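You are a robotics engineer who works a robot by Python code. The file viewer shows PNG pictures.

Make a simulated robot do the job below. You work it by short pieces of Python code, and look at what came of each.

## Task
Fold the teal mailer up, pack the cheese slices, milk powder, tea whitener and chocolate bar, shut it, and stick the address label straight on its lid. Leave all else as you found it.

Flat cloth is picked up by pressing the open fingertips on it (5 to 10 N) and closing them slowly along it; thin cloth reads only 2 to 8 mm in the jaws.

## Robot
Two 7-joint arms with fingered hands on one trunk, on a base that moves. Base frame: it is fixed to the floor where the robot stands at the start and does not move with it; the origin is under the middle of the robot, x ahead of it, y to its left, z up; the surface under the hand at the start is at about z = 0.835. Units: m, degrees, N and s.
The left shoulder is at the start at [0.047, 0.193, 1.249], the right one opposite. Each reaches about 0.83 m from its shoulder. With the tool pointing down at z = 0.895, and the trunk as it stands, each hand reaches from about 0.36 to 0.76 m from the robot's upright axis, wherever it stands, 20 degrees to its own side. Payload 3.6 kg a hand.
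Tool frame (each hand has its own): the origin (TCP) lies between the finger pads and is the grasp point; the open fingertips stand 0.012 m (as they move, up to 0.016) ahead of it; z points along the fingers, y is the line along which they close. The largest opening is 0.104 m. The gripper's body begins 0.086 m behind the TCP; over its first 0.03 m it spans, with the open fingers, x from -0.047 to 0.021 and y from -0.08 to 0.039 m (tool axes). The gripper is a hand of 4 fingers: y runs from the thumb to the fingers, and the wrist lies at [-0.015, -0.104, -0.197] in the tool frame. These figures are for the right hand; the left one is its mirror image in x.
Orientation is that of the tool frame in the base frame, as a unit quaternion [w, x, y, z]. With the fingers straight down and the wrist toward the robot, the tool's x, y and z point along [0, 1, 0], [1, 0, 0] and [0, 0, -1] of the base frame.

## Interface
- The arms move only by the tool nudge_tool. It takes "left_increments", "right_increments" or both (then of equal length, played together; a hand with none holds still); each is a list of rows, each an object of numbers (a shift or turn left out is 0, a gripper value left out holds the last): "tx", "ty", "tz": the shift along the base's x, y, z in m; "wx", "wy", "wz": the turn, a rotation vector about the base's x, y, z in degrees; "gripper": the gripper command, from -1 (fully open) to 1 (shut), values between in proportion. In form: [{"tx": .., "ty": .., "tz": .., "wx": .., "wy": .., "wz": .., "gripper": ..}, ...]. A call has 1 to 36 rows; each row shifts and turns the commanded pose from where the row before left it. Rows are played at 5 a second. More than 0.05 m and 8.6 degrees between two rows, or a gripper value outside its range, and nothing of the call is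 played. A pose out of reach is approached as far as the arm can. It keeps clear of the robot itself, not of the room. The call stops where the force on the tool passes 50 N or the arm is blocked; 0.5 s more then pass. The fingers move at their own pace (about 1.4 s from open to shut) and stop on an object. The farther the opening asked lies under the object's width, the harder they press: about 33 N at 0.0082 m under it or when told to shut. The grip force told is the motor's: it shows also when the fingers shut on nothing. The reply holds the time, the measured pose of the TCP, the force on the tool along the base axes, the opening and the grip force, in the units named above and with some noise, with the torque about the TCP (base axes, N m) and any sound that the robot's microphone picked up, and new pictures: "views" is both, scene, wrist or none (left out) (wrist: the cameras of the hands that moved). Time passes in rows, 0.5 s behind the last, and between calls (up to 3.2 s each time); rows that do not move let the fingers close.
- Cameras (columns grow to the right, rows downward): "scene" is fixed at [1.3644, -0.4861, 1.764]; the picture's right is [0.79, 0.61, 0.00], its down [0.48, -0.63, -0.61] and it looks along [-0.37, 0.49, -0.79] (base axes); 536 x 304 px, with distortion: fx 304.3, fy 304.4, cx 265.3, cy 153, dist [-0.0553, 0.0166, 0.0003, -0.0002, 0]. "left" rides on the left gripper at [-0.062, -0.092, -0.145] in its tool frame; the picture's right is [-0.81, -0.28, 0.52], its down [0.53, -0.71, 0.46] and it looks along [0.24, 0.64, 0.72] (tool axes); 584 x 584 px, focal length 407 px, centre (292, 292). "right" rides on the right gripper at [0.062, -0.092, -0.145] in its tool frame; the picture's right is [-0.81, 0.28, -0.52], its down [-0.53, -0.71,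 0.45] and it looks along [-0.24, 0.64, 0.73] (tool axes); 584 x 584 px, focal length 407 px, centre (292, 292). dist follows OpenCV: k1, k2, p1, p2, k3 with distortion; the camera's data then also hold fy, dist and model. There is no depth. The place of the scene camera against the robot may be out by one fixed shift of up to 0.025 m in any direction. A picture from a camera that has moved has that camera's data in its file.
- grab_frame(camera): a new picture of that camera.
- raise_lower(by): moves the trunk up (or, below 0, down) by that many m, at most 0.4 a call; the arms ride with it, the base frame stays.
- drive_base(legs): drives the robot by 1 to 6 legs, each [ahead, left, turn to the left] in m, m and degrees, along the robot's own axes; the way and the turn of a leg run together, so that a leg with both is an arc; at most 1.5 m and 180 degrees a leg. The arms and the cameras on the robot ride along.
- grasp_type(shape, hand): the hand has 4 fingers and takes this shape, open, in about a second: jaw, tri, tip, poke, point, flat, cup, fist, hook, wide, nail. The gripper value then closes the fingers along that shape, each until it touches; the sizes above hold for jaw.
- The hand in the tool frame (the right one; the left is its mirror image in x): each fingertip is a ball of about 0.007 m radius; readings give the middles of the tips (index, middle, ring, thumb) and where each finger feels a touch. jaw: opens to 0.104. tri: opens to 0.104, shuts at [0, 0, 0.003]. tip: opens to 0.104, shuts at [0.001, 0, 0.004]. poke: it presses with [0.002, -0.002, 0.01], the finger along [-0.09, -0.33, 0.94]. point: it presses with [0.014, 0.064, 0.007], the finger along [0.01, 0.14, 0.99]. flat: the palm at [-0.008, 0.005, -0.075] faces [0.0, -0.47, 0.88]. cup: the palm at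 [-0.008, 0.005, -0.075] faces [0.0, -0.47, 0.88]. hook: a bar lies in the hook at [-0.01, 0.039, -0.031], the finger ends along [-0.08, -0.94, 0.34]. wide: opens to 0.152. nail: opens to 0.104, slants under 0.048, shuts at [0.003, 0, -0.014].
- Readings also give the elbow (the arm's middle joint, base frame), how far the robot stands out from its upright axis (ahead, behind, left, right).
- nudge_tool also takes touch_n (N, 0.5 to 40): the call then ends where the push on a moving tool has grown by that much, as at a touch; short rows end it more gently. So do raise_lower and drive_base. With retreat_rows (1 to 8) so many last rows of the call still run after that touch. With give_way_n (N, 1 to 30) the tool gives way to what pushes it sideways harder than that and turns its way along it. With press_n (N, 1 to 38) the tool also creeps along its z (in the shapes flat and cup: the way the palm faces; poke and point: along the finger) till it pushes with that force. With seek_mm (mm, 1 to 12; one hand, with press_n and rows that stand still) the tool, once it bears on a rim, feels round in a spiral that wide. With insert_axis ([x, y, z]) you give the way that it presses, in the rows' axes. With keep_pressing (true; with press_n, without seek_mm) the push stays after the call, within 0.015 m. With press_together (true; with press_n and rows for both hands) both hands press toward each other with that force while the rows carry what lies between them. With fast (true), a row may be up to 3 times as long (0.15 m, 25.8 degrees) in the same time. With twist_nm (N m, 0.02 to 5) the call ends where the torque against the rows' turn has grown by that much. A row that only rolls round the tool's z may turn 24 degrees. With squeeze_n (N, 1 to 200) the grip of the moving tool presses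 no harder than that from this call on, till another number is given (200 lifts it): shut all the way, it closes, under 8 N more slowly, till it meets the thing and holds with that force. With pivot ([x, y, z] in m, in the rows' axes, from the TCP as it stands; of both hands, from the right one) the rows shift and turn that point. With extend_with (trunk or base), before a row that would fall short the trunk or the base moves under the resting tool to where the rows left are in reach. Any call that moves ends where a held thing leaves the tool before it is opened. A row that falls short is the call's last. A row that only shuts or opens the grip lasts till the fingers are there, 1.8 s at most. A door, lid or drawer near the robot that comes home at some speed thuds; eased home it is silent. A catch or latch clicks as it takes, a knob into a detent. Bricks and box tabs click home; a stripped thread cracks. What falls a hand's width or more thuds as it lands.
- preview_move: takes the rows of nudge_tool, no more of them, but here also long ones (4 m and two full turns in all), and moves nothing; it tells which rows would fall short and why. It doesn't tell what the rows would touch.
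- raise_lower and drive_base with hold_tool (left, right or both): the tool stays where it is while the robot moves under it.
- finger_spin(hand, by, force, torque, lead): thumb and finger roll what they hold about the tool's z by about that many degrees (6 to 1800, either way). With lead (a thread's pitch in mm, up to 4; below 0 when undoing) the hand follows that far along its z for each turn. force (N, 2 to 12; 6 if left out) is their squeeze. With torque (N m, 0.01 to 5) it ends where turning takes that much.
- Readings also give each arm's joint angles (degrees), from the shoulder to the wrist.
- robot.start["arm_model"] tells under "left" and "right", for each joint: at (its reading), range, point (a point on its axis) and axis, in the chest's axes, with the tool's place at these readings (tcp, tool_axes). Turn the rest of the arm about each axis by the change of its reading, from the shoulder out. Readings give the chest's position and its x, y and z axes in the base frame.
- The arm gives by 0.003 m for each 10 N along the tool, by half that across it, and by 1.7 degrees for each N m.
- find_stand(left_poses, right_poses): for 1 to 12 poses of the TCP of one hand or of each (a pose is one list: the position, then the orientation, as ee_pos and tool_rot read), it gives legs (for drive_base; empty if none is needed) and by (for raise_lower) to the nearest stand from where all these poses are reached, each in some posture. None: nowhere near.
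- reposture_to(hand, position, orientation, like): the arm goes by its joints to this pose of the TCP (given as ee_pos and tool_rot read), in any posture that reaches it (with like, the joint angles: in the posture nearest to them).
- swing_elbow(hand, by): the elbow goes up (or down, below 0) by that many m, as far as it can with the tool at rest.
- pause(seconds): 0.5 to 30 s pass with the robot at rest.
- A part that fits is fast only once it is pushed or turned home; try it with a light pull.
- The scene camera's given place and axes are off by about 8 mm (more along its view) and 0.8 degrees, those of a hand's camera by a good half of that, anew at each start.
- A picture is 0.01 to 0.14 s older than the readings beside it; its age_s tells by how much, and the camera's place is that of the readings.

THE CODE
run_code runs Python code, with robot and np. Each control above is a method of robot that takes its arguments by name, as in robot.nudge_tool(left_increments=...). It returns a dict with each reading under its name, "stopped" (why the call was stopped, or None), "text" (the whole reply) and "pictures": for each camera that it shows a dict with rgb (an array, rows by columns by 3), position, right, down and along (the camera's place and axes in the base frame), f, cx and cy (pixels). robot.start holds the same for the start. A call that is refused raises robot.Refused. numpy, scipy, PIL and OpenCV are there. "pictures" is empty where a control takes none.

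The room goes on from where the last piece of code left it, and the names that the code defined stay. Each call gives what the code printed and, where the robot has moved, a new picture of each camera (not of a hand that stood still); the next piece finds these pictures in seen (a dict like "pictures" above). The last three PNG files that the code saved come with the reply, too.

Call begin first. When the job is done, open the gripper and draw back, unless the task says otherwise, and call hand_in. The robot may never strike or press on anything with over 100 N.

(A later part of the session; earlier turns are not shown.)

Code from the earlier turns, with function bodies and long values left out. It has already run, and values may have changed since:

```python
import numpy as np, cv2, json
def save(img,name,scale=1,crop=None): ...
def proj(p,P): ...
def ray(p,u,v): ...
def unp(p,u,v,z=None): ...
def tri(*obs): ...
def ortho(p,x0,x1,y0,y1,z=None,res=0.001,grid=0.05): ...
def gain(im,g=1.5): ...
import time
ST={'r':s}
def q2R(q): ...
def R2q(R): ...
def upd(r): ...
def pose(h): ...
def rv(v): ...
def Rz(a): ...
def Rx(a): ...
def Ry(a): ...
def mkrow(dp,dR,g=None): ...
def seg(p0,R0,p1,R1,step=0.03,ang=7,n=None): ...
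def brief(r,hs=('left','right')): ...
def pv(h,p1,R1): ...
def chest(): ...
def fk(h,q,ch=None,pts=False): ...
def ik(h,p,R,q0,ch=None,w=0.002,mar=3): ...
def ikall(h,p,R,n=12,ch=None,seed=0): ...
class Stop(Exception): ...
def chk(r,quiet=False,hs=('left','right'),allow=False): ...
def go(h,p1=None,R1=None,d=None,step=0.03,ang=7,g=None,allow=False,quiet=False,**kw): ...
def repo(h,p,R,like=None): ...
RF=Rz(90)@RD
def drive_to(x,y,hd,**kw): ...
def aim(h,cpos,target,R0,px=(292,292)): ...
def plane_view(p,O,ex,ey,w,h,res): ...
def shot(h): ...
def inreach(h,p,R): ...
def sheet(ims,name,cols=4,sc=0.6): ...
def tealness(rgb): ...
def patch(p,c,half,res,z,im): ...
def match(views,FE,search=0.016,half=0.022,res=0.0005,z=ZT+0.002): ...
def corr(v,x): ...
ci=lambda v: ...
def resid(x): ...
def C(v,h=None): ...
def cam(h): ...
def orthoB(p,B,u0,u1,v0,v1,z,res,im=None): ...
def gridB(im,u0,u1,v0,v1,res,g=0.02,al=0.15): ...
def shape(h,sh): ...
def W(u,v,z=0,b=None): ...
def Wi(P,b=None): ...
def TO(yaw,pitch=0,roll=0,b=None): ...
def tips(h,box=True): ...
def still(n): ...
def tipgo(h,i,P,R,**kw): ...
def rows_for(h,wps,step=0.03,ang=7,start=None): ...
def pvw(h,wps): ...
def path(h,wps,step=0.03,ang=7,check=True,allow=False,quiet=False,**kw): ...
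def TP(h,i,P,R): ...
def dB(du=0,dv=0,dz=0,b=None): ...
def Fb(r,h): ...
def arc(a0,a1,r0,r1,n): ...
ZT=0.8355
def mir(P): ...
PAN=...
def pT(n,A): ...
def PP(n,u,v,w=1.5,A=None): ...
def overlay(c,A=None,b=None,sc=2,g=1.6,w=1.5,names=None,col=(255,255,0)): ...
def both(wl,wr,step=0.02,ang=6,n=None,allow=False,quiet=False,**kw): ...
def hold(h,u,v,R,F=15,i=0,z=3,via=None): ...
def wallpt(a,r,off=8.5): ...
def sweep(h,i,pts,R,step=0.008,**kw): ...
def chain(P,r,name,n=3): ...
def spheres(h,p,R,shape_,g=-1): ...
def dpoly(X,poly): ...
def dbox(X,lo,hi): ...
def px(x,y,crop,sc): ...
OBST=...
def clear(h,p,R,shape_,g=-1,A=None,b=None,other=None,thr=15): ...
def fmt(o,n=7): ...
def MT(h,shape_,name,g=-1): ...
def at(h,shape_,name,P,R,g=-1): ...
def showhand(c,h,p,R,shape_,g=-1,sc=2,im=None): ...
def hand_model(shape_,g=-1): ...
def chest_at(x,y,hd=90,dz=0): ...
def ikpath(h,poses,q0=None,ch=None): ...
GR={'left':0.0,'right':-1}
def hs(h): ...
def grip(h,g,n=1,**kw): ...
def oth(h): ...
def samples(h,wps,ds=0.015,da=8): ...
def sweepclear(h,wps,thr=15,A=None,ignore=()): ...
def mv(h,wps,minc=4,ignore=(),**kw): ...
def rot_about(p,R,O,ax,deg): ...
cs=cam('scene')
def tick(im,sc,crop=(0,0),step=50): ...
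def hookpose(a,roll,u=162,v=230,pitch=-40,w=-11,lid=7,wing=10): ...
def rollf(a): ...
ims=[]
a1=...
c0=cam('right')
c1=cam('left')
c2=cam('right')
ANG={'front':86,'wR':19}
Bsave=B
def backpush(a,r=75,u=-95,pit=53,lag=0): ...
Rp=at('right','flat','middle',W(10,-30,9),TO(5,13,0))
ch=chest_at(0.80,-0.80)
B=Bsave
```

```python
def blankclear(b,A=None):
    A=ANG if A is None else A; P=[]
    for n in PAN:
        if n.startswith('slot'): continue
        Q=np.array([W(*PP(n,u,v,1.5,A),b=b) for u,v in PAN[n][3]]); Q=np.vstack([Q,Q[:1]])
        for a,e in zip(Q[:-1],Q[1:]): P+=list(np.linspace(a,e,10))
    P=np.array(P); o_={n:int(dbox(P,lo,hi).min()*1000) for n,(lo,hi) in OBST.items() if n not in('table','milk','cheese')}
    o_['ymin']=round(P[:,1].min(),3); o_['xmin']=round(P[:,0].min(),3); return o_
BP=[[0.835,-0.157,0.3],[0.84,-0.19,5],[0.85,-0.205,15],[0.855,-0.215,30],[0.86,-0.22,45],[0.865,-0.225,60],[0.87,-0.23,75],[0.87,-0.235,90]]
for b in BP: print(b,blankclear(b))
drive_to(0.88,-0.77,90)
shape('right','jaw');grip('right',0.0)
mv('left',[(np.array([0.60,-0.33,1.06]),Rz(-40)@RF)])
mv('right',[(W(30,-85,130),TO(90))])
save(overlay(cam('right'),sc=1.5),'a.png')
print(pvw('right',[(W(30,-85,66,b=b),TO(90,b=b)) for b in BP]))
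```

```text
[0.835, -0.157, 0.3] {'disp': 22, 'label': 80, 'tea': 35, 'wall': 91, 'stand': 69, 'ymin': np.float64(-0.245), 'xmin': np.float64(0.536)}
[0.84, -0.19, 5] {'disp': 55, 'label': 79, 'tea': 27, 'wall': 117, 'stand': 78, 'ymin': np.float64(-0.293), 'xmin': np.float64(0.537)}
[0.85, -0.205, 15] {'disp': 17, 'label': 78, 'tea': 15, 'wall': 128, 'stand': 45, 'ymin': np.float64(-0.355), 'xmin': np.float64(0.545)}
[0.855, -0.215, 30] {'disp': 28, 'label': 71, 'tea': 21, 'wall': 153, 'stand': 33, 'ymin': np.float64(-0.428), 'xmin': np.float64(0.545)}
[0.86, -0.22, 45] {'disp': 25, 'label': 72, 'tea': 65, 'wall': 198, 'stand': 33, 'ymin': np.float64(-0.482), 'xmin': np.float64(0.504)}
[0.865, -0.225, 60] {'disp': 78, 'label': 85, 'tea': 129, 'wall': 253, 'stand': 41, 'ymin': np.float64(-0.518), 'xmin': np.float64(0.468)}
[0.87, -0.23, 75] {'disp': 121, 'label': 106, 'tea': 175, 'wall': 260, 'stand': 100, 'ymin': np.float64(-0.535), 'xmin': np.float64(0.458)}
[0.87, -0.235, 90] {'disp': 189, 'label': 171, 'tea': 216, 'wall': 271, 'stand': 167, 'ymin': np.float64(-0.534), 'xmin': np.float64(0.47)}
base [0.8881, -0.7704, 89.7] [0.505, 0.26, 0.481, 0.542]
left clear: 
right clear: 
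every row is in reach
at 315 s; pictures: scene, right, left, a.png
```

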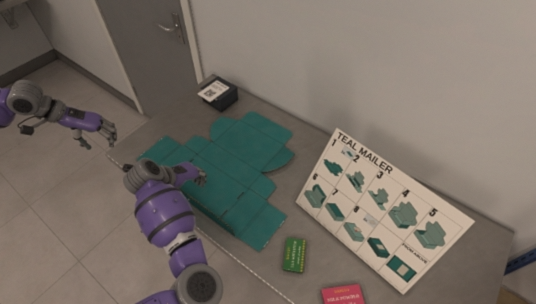

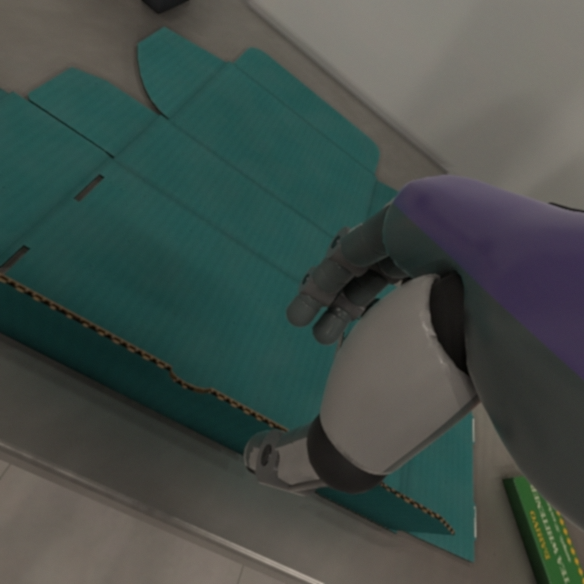

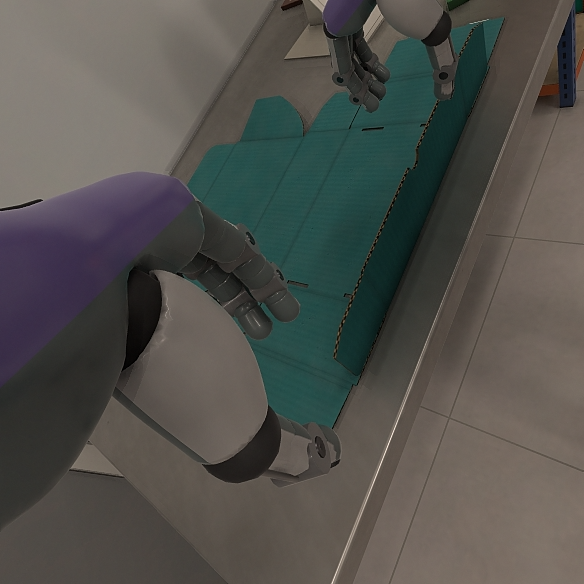

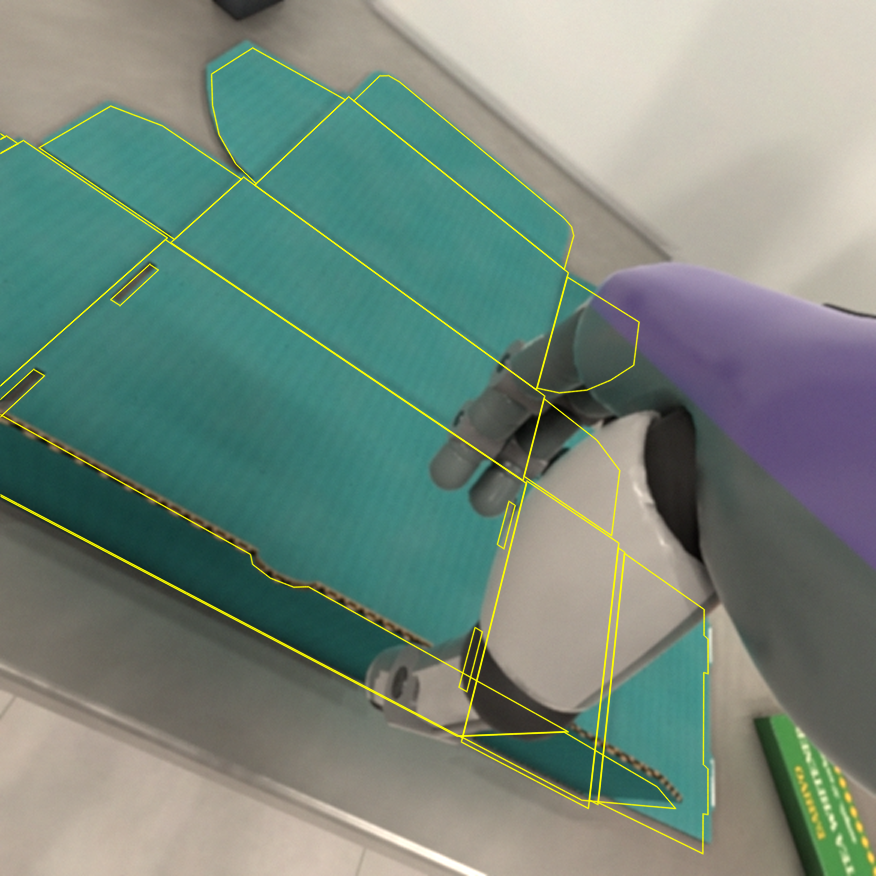

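```python
BP=[[0.835,-0.157,0.3],[0.835,-0.20,3],[0.84,-0.23,15],[0.85,-0.24,30],[0.86,-0.24,45],[0.865,-0.24,60],[0.87,-0.237,75],[0.87,-0.235,90]]
print([min(v for k,v in blankclear(list(np.array(a)+(np.array(b)-a)*t)).items() if k in('disp','tea','stand')) for a,b in zip(BP[:-1],BP[1:]) for t in (0.33,0.66,1)])
mv('right',[(W(35,-84,64),TO(90))],step=0.012)
r=grip('right',1,squeeze_n=15); brief(r,('right',))
def carry(h,b0,bs,lift=4,**kw):
    p,R=pose(h); loc=Wi(p,b0); Rl=Rz(-b0[2])@R
    return path(h,[(W(loc[0],loc[1],loc[2]+lift,b=b),Rz(b[2])@Rl) for b in bs],**{'step':0.008,'ang':2.5,**kw})
carry('right',BP[0],BP[1:3]); B=BP[2]
sheet([overlay(cam('right'),sc=1.4),overlay(cam('left'),sc=1.4)],'a.png',2,1)
```

```text
[31, 34, 33, 29, 27, 21, 23, 23, 26, 31, 38, 39, 43, 40, 43, 59, 78, 100, 123, 148, 167]
right clear: 22:front/thumb_tip
R p [ 0.8675 -0.2404  0.8975] F [0.3, -1.3, -0.3] T [-0.01, 0.01, 0.04] w 0.0002 gf 14.8 J [76.5, 18.7, -75.4, 95.2, 23.2, -82.3, 71.4]
  > left_mean force: [0.11, -0.04, -0.07]
  > right_mean force: [0.04, -0.24, -0.01]
  > right_touch: [[0.006, -0.0022, 0.0039], [-0.0111, -0.0004, 0.005], [-0.0286, -0.0018, 0.001], [-0.0001, -0.0049, 0.0022]]
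  > right joints allow a turn about the tool's z of: [100.0, -130.0]
  > stops so far: 1
R p [ 0.8918 -0.301   0.9016] F [-0.1, 0.3, 0.6] T [0.01, 0.03, -0.06] w 0.0002 gf 15.4 J [74.4, 30.7, -77.3, 112.6, 26.4, -77.8, 64.0]
  > right_touch: [[0.0065, 0.0028, 0.0039], [-0.0102, -0.002, 0.0036], -, [0.0, -0.0019, 0.0038]]
  > right joints allow a turn about the tool's z of: [120.0, -210.0]
  > stops so far: 1
at 322 s; pictures: scene, right, a.png
```

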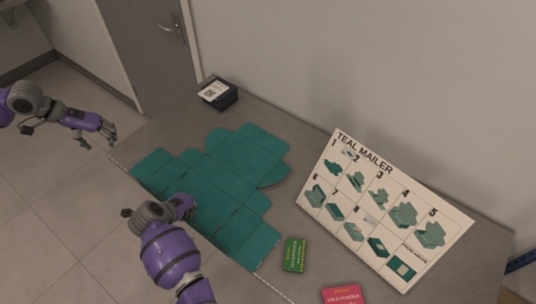

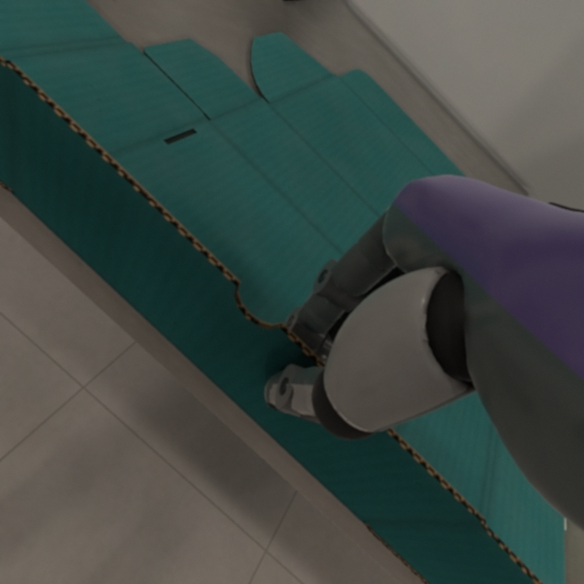

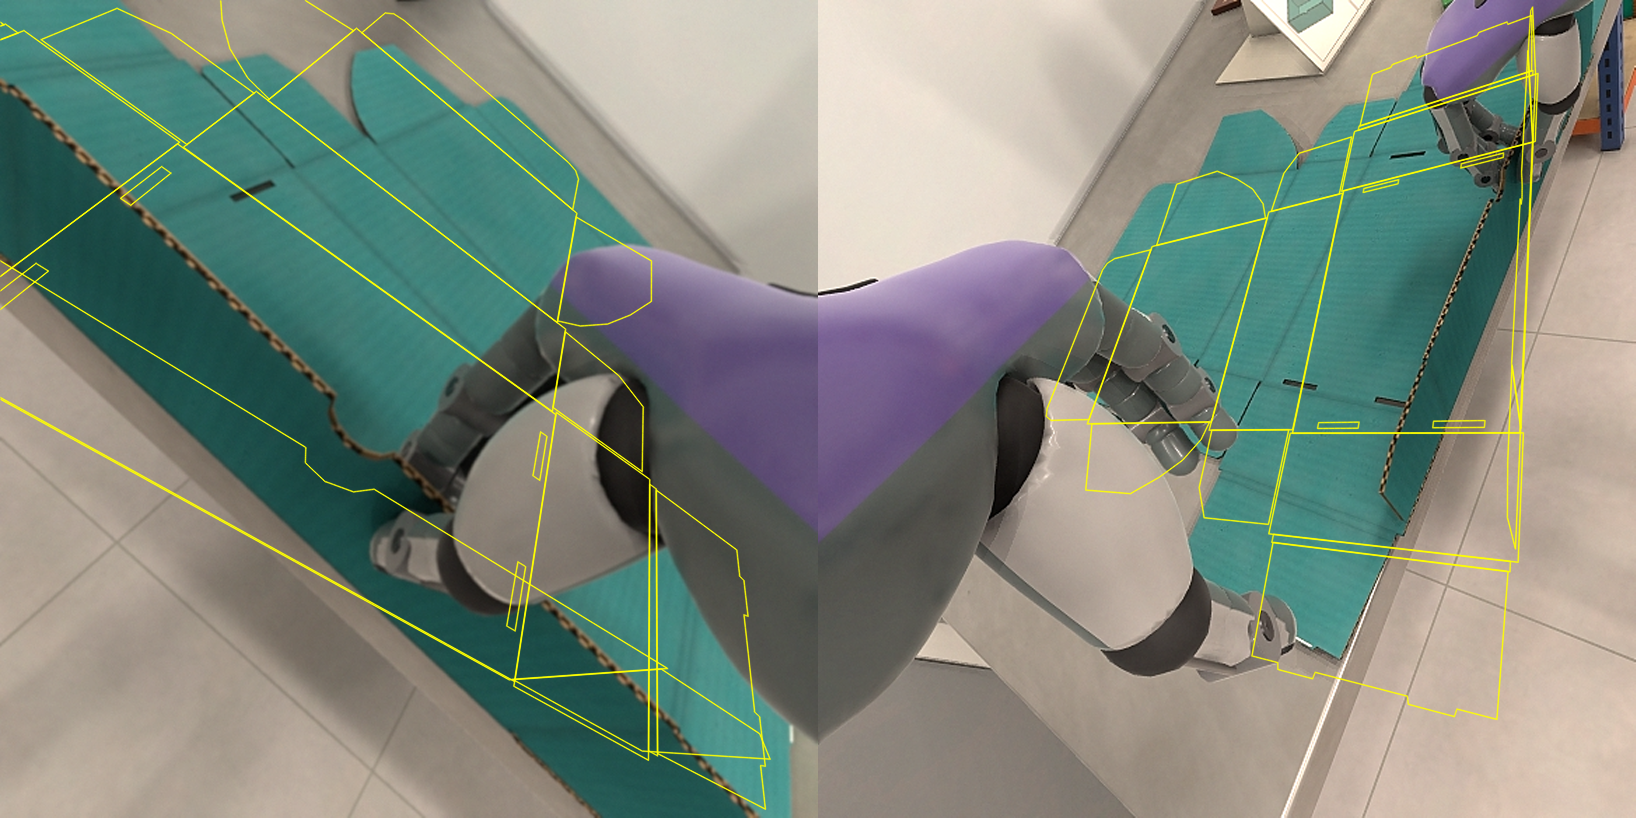

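```python
go('right',R1=RF,ang=3,quiet=True)
p,R=pose('right'); B=[p[0]-0.0325,p[1]+0.084,0.0]
def fitB(cams,A=None,b0=None,keys=(),w=3,names=None,verbose=True):
    "refine the box pose from the slots seen in the pictures"
    pass
cr,cl=cam('right'),cam('left')
sheet([overlay(cr,sc=1.4),overlay(cl,sc=1.4)],'a.png',2,1)
print(B,pvw('left',[(W(-170,-60,190),TO(10)),(W(-120,-84,150),TO(-45)),(W(-100,-84,130),TO(-90)),(W(-100,-84,66),TO(-90))]))
```

```text
[np.float64(0.8592000000000001), np.float64(-0.2167), 0.0] every row is in reach
at 324 s; pictures: scene, right, a.png
```

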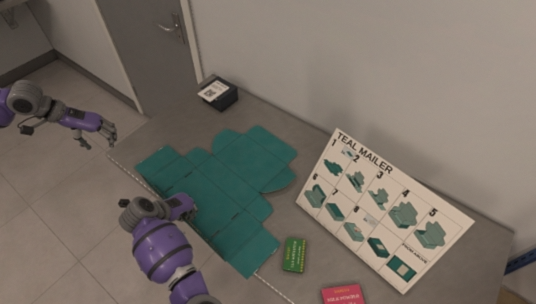

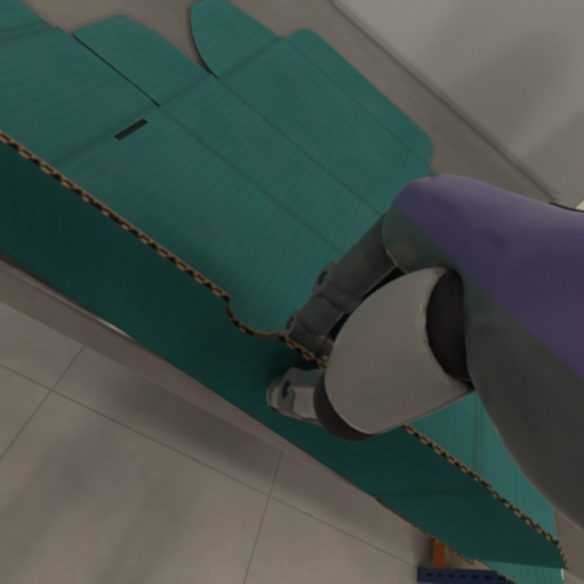

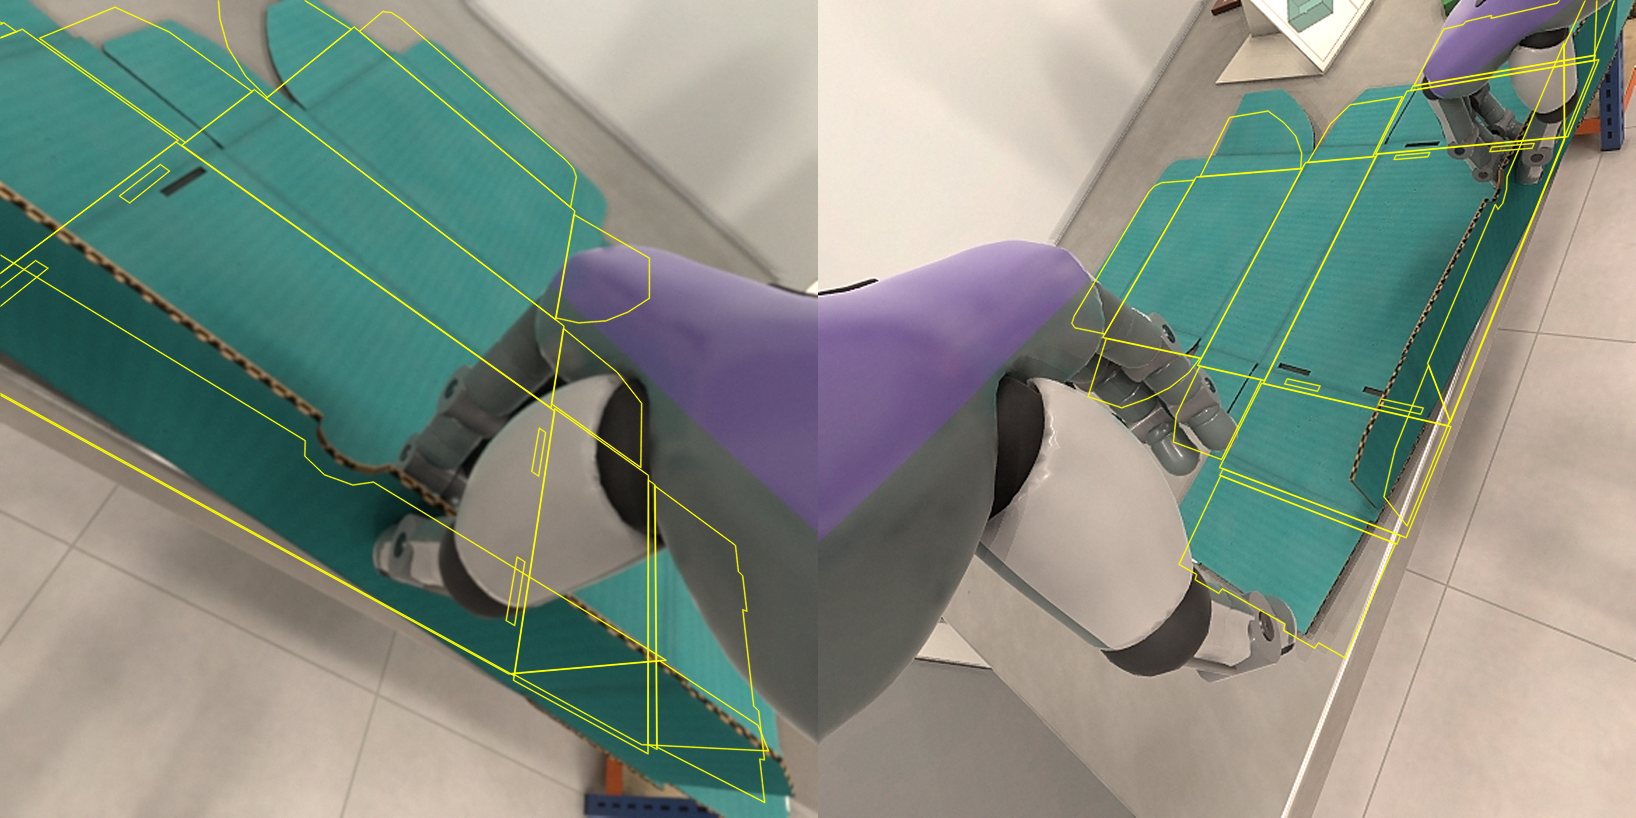

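```python
def clipnear(P,c,zn=0.02):
    d=(P-c['position'])@c['along']-zn
    if d.min()>=0: return P
    out=[]
    for i in range(len(P)):
        j=(i+1)%len(P)
        if d[i]>=0: out.append(P[i])
        if d[i]*d[j]<0: out.append(P[i]+(P[j]-P[i])*d[i]/(d[i]-d[j]))
    return np.array(out)
def undist(c):
    if c.get('dist') is None: return c
    K=np.array([[c['f'],0,c['cx']],[0,c['fy'],c['cy']],[0,0,1]]); d=dict(c); d['rgb']=cv2.undistort(c['rgb'],K,np.array(c['dist'])); d['dist']=None; return d
def render(c,A,b,ss=2,extra=None):
    H,Wd=c['rgb'].shape[:2]; H*=ss;Wd*=ss
    zb=np.zeros((H,Wd),np.float32); im=np.zeros((H,Wd),np.float32)
    Cm=np.array([c['right'],c['down'],c['along']]); Rb=Rz(b[2]); tb=np.array([b[0],b[1],ZT])
    def face(P,val,bias=0):
        n=np.zeros(3)
        for i in range(len(P)): n+=np.cross(P[i]-P[0],P[(i+1)%len(P)]-P[0])
        P=clipnear(P,c)
        if len(P)<3: return
        uv=(proj(c,P)+0.5)*ss-0.5
        x0,y0=np.maximum(np.floor(uv.min(0)),0).astype(int); x1,y1=np.minimum(np.ceil(uv.max(0))+1,[Wd,H]).astype(int)
        if x1<=x0 or y1<=y0: return
        m=np.zeros((y1-y0,x1-x0),np.uint8); cv2.fillPoly(m,[np.round((uv-[x0,y0])*16).astype(np.int32)],1,8,4)
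        nc=Cm@n; d=n@(P[0]-c['position'])
        if abs(d)<1e-12: return
        xs=((np.arange(x0,x1,dtype=np.float32)+.5)/ss-.5-c['cx'])/c['f']; ys=((np.arange(y0,y1,dtype=np.float32)+.5)/ss-.5-c['cy'])/c['f']
        iz=(np.float32(nc[0]/d)*xs[None]+np.float32(nc[1]/d)*ys[:,None]+np.float32(nc[2]/d))*np.float32(1+bias)
        Z=zb[y0:y1,x0:x1]; k=(m>0)&(iz>Z); Z[k]=iz[k]; im[y0:y1,x0:x1][k]=val
    for n,(par,hp,ax,poly) in PAN.items():
        R,t=pT(n,A); poly=np.array(poly,float)
        f=lambda w:(np.c_[poly,np.full(len(poly),w)]@R.T+t)/1000@Rb.T+tb
        T,Bo=f(3),f(0)
        if n.startswith('slot'): face(T,0,0.003); continue
        up=(Rb@R[:,2])@(c['position']-T[0])>0
        face(T if up else Bo,1)
        for i in range(len(poly)):
            j=(i+1)%len(poly); e=poly[j]-poly[i]; mid=(poly[i]+poly[j])/2
            hinge=False
            for m_,(p2,h2,a2,_) in PAN.items():
                if m_.startswith('slot') or h2 is None: continue
                if (m_==n or p2==n):
                    a2=np.array(a2,float); dd=mid-np.array(h2)
                    if abs(a2[0]*e[1]-a2[1]*e[0])<1e-6 and abs(a2[0]*dd[1]-a2[1]*dd[0])<3.5: hinge=True
            face(np.array([T[i],T[j],Bo[j],Bo[i]]),1 if hinge else 0)
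    return cv2.resize(im,None,fx=1/ss,fy=1/ss,interpolation=cv2.INTER_AREA)
def occl(c):
    m=np.zeros(c['rgb'].shape[:2],np.uint8)
    for h,st,J,chs in c['state']:
        cc,rad,nm_=spheres(h,*st); cc=list(cc);rad=list(rad)
        P=fk(h,J,chs,True)[2]
        for a,e in ((P[5],P[3]),(P[3],P[1])):
            for t in np.linspace(0,1,8): cc.append(a+(e-a)*t);rad.append(0.07);nm_.append('arm')
        for x,r_,n in zip(cc,rad,nm_):
            z=(x-c['position'])@c['along']
            if c.get('hand')==h and n in('cam','arm','wrist'): continue
            if z>0.03:
                uv=proj(c,x)
                if np.abs(uv).max()<3000: cv2.circle(m,tuple(uv.astype(int).tolist()),int((r_+0.005)*c['f']/z*(1+0.5*np.sum(((uv-[c['cx'],c['cy']])/c['f'])**2))),1,-1)
    if c.get('hand'):
        pl=np.array([[0,190],[100,175],[175,168],[205,200],[190,280],[130,400],[0,545]]); k=np.zeros_like(m); cv2.fillPoly(k,[pl],1); m|=k if c['hand']=='left' else k[:,::-1]
    return m
def cam(h):
    c=C(shot(h),h); c['state']=[(a,hs(a),list(ST['r'][a+'_joint angles']),chest()) for a in('left','right')]; return c
def teal2(rgb):
    f=cv2.GaussianBlur(rgb,(0,0),0.6).astype(np.float32); return np.clip((((f[...,1]+f[...,2])/2-f[...,0])/(f[...,1]+8)-0.08)/0.22,0,1)
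def fit(cams,keys=('x','y','a'),A=None,b=None,blurs=(8,3,1.2),verbose=True):
    A=dict(ANG if A is None else A); b=list(b or B); D=[]
    for c in cams:
        u=undist(c); t=teal2(u['rgb']); D.append((u,t,(1-occl(u)*(t<0.9)).astype(np.float32)))
    def unpack(x):
        A2=dict(A);b2=list(b)
        for k,v in zip(keys,x):
            if k=='x': b2[0]=b[0]+v/1000
            elif k=='y': b2[1]=b[1]+v/1000
            elif k=='a': b2[2]=b[2]+v/3
            else: A2[k]=A.get(k,0)+v
        return A2,b2
    x=np.zeros(len(keys))
    for bl in blurs:
        def res(x):
            A2,b2=unpack(x); k=max(1,int(bl))
            return np.concatenate([cv2.GaussianBlur((render(u,A2,b2,1 if bl>2 else 2)-t)*w,(0,0),bl)[::k,::k].ravel() for u,t,w in D])
        for it in range(5 if bl>2 else 3):
            r0=res(x); e=max(0.6,bl*0.4); J=np.array([(res(x+e*d)-res(x-e*d))/(2*e) for d in np.eye(len(keys))]).T
            Hs=J.T@J; dx=-np.linalg.solve(Hs+np.eye(len(keys))*(1e-3*np.trace(Hs)/len(keys)+1e-6),J.T@r0)
            cand=[(np.sum(res(x+s_*dx)**2),s_) for s_ in (1,2.5)]; cst,s_=min(cand)
            if cst<np.sum(r0**2): x=x+s_*dx
            else: break
            if np.abs(dx).max()<0.15: break
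    A2,b2=unpack(x); b2=[float(a) for a in b2]; A2={k:float(round(v,1)) for k,v in A2.items()}
    if verbose: print('fit',np.round(b2,4),A2)
    return A2,b2
def views(cs,name='a.png',A=None,b=None,names=None):
    ims=[overlay(c,A,b,sc=1.45 if c.get('hand') else 1.58,names=names) for c in cs]
    Hh=max(i.shape[0] for i in ims); ims=[np.pad(i,((0,Hh-i.shape[0]),(0,0),(0,0)))[:,:846] for i in ims]
    sheet(ims,name,2,1)
cr,cl=cam('right'),cam('left')
t=time.time(); ANG,B=fit([cr,cl],('x','y','a','front','wR'),b=[B[0]+0.008,B[1]+0.003,-5]); print(time.time()-t)
views([cr,cl])
```

```text
fit [ 0.8679 -0.2107 -4.5365] {'front': 87.2, 'wR': 21.1}
11.719357967376709
at 324 s; pictures: a.png
```

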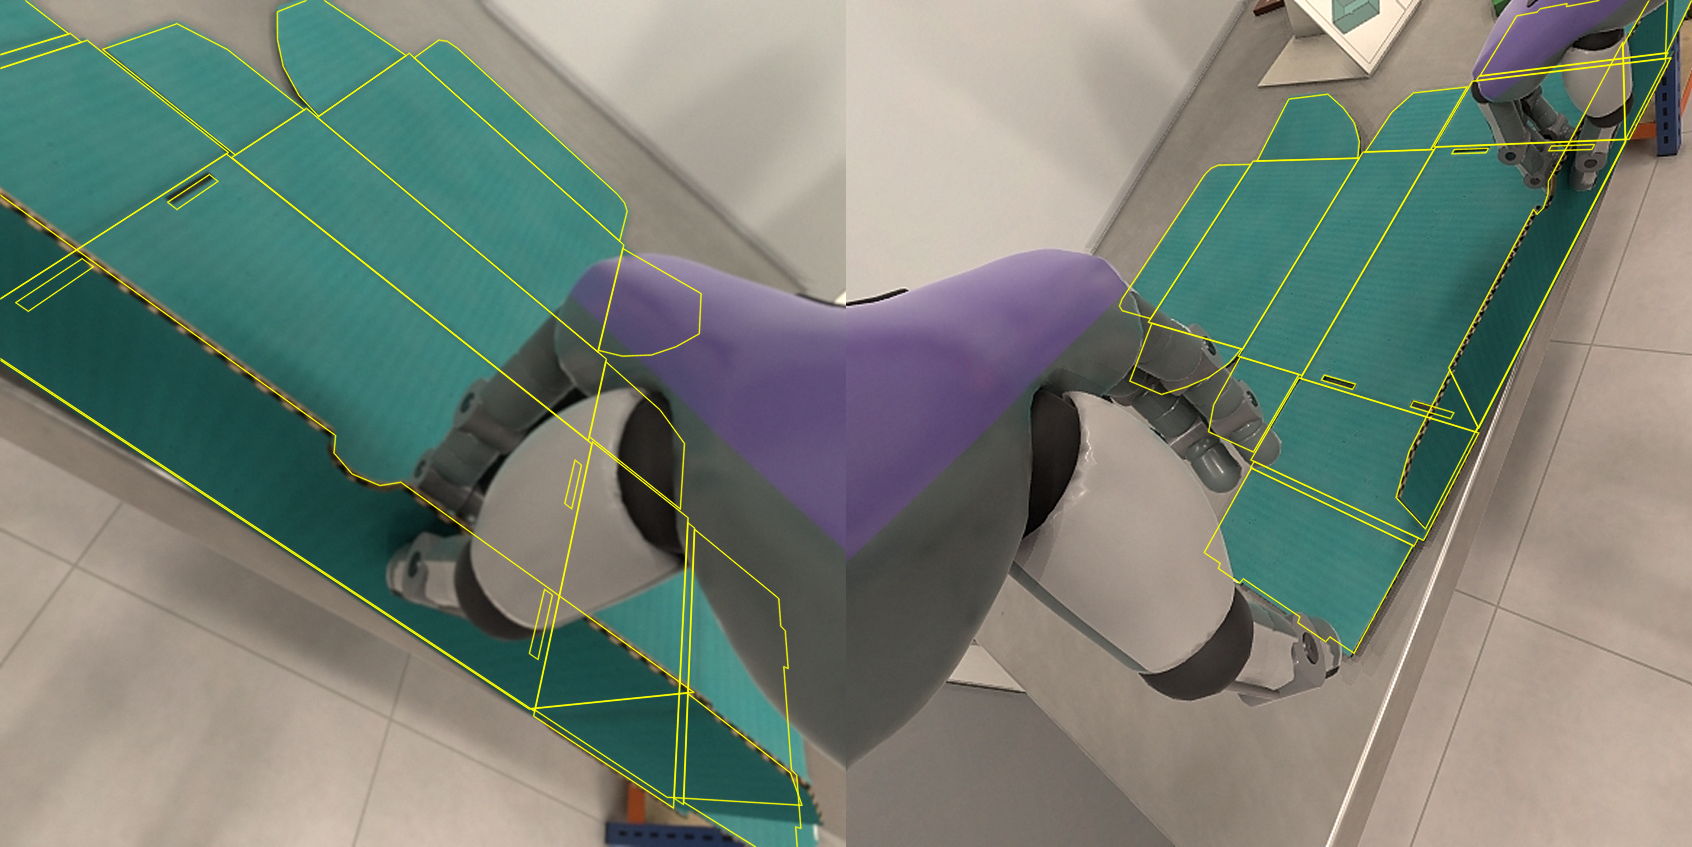

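```python
mv('left',[(W(-170,-60,190),TO(10)),(W(-120,-84,150),TO(-45)),(W(-103,-84,130),TO(-90))],minc=10)
mv('left',[(W(-103,-84,66),TO(-90))],step=0.012,minc=8)
r=grip('left',1,squeeze_n=8); brief(r)
def carry2(b0,bs,lift=0,dry=False):
    w={}
    for h in('left','right'):
        p,R=pose(h); loc=Wi(p,b0); Rl=Rz(-b0[2])@R
        w[h]=[(W(loc[0],loc[1],loc[2]+lift,b=b),Rz(b[2])@Rl) for b in bs]
        t=pvw(h,w[h])
        if dry or not t.startswith('every'): print(h,t)
        if not t.startswith('every'): raise Stop('reach')
    if not dry: return both(w['left'],w['right'],step=0.008,ang=2.5)
BP=[[0.845,-0.215,-2],[0.838,-0.222,5],[0.84,-0.232,15],[0.845,-0.236,22],[0.85,-0.24,30],[0.855,-0.24,38],[0.86,-0.24,45],[0.863,-0.24,53],[0.865,-0.24,60],[0.868,-0.24,68],[0.87,-0.237,75],[0.87,-0.236,83],[0.87,-0.235,90]]
carry2(B,BP,dry=True)
carry2(B,BP[:5]); B=BP[4]
cr,cl=cam('right'),cam('left'); cs=cam('scene'); _,B=fit([cr,cl,cs]); views([cr,cl])
```

```text
left clear: 
left clear: 23:front/ring_tip
L p [ 0.7589 -0.285   0.9009] F [-0.6, 0.3, 0.4] T [0.02, 0.0, -0.03] w 0.0004 gf 8.2 J [98.2, 14.7, -98.4, 50.5, 107.9, -105.6, -147.6]
R p [ 0.8925 -0.3023  0.9028] F [0.7, -0.7, 0.8] T [0.02, 0.01, 0.01] w 0.0002 gf 15.1 J [73.1, 26.0, -76.5, 111.7, 21.3, -89.7, 77.1]
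  > left_mean force: [0.04, 0.06, 0.17]
  > left_touch: [[-0.0063, 0.0005, 0.0035], [0.0104, 0.0012, 0.0029], [0.0287, 0.0019, -0.0007], [-0.0011, -0.0025, 0.0022]]
  > right_mean force: [0.0, -0.09, -0.17]
  > right_touch: [[0.0064, 0.0014, 0.0032], [-0.0102, -0.0012, 0.0051], [-0.0255, -0.0042, -0.0011], [-0.0007, -0.0027, 0.003]]
  > left joints allow a turn about the tool's z of: [30.0, -120.0]
  > stops so far: 1
left left hand would fall short: row 16 (row 16: the arm would meet the other arm; short by 0.008 m and 4.0 degrees; the last pose is in reach with the trunk moved by -0.1 m; with extend_with the robot looks for a place from which the rows are in reach)
Traceback (most recent call last):
  File "code56", line 15, in <module>
    carry2(B,BP,dry=True)
    ~~~~~~^^^^^^^^^^^^^^^
  File "code56", line 12, in carry2
    if not t.startswith('every'): raise Stop('reach')
                                  ^^^^^^^^^^^^^^^^^^^
Stop: reach
at 332 s; pictures: scene, left
```

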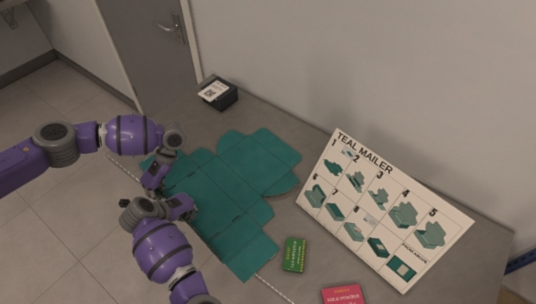

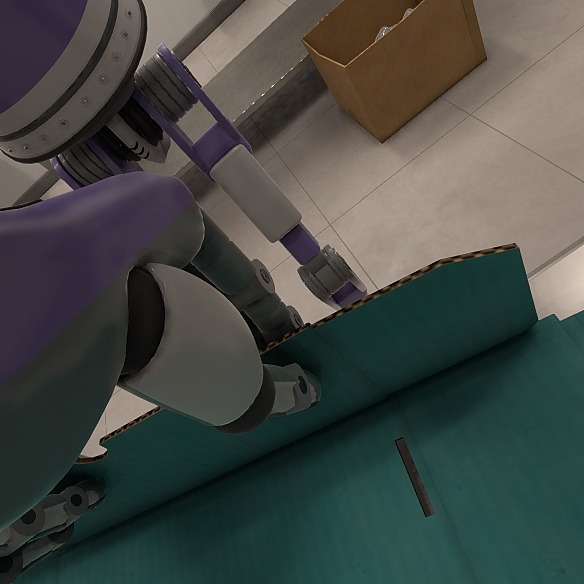

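```python
def pv2(wl,wr):
    sl,sr=pose('left'),pose('right'); L=[];Rr=[]
    for (pl,Rl),(pr,Rq) in zip(wl,wr):
        k=max(len(seg(*sl,pl,Rl,0.05,8.4)),len(seg(*sr,pr,Rq,0.05,8.4)))
        L+=seg(*sl,pl,Rl,n=k);Rr+=seg(*sr,pr,Rq,n=k); sl=(pl,Rl);sr=(pr,Rq)
    return ' | '.join(l for l in robot.preview_move(left_increments=L,right_increments=Rr)['text'].split('\n') if 'fingertips' not in l)
def carry2(b0,bs,lift=0,dry=False):
    w={}
    for h in('left','right'):
        p,R=pose(h); loc=Wi(p,b0); Rl=Rz(-b0[2])@R
        w[h]=[(W(loc[0],loc[1],loc[2]+lift,b=b),Rz(b[2])@Rl) for b in bs]
    t=pv2(w['left'],w['right']); print(t)
    if dry: return
    if not t.startswith('every'): raise Stop('reach')
    return both(w['left'],w['right'],step=0.008,ang=2.5)
carry2(B,BP,dry=True)
carry2(B,BP[:5]); B=BP[4]
cr,cl=cam('right'),cam('left'); cs=cam('scene'); _,B=fit([cr,cl,cs]); views([cr,cl])
```

```text
every row is in reach
every row is in reach
L p [ 0.8017 -0.3641  0.9027] F [1.8, 2.0, -0.1] T [-0.01, 0.03, -0.04] w 0.0 gf 8.1 J [95.4, 31.3, -95.2, 84.3, 115.5, -82.0, -102.1]
R p [ 0.9208 -0.3014  0.9046] F [-0.3, 0.1, 0.3] T [-0.01, -0.03, 0.08] w 0.0002 gf 15.1 J [77.7, 40.3, -78.9, 112.5, 39.9, -60.1, 42.1]
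  > left_touch: [[-0.0059, -0.0002, 0.0033], [0.0119, 0.0005, 0.0034], [0.0269, 0.0019, -0.0006], [-0.0003, -0.0034, 0.0026]]
  > right_touch: [[0.0054, 0.0013, 0.0021], [-0.0106, -0.0007, 0.0039], [-0.0261, -0.004, -0.0021], [-0.0014, -0.0031, 0.0022]]
  > left joints allow a turn about the tool's z of: [100.0, -210.0]
  > right joints allow a turn about the tool's z of: [80.0, -190.0]
  > stops so far: 1
fit [ 0.8568 -0.2361 28.055 ] {'front': 87.2, 'wR': 21.1}
at 336 s; pictures: scene, right, left, a.png
```

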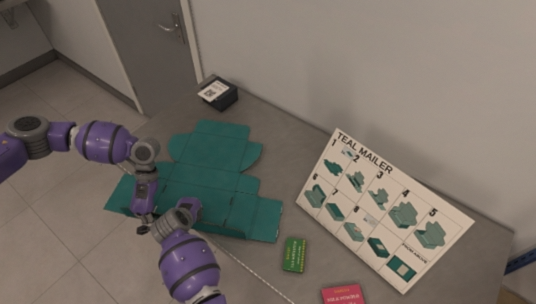

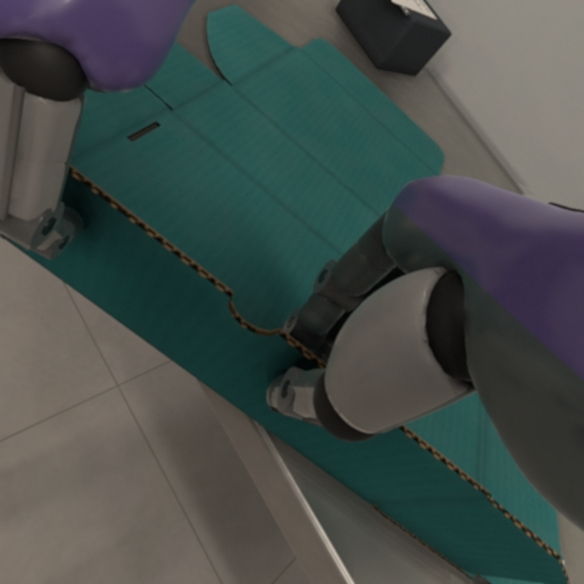

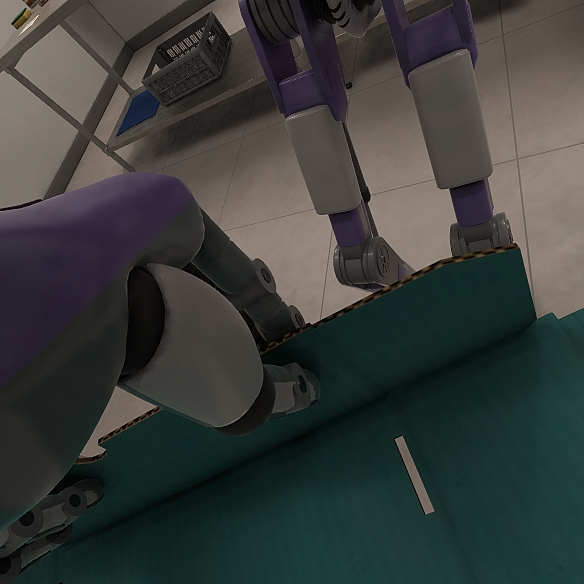

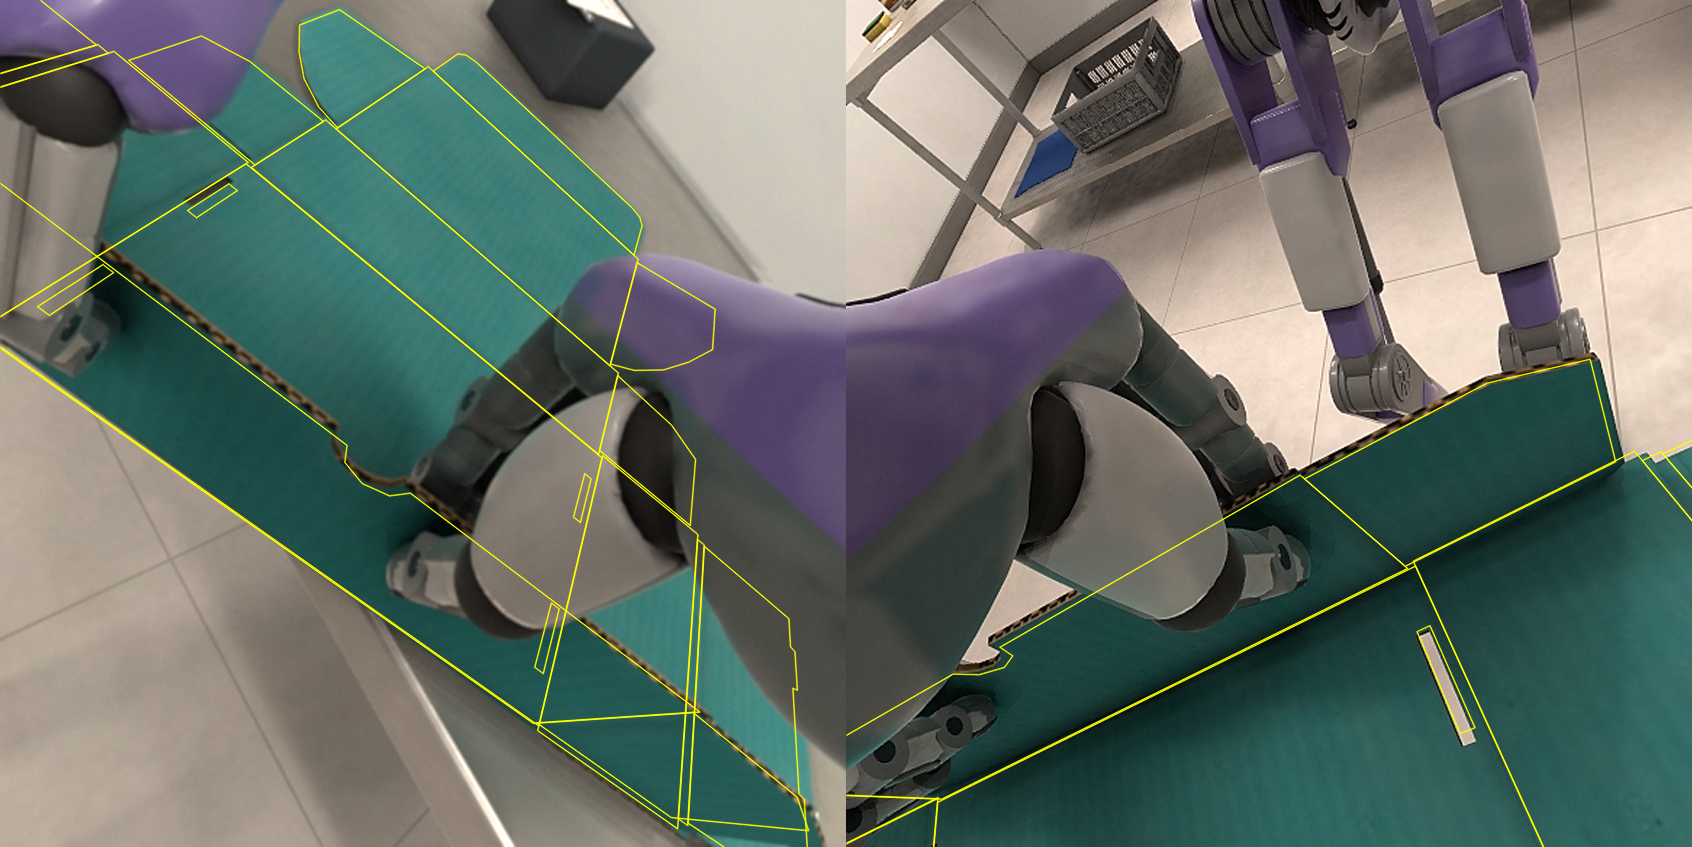

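```python
carry2(B,BP[5:]); B=BP[-1]
pl,Rl=pose('left');pr,Rq=pose('right')
both([(pl-[0,0,0.003],Rl)],[(pr-[0,0,0.004],Rq)],quiet=True)
r=chk(robot.nudge_tool(left_increments=[{'gripper':0.0}],right_increments=[{'gripper':0.0}]),True);GR['left']=GR['right']=0.0
both([(pl+[0,0,0.09],Rl)],[(pr+[0,0,0.09],Rq)],quiet=True,step=0.015)
cr,cl,cs=cam('right'),cam('left'),cam('scene'); ANG,B=fit([cr,cl,cs],('x','y','a','front')); views([cr,cl,cs])
```

```text
every row is in reach
L p [ 0.959  -0.3432  0.9025] F [-0.2, 3.1, 0.4] T [0.02, 0.0, -0.02] w 0.0 gf 8.1 J [98.5, 22.8, -102.1, 95.1, 89.6, -39.2, -19.6]
R p [ 0.9585 -0.2079  0.9027] F [0.7, -2.2, -0.5] T [-0.01, -0.01, 0.05] w 0.0002 gf 15.1 J [88.2, 23.9, -74.4, 54.5, 105.9, -71.3, -75.4]
  > left_touch: [[-0.006, -0.0001, 0.0038], [0.0107, 0.0009, 0.0027], [0.027, 0.0024, -0.001], [-0.0005, -0.0032, 0.0034]]
  > right_touch: [[0.0076, 0.0009, 0.0028], [-0.0098, -0.0012, 0.0034], [-0.0259, -0.0042, -0.0025], [0.0004, -0.0033, 0.0023]]
  > left joints allow a turn about the tool's z of: [110.0, -150.0]
  > right joints allow a turn about the tool's z of: [80.0, -20.0]
  > stops so far: 1
fit [ 0.8721 -0.2339 89.1094] {'front': 86.2, 'wR': 21.1}
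at 347 s; pictures: scene, right, left, a.png
```

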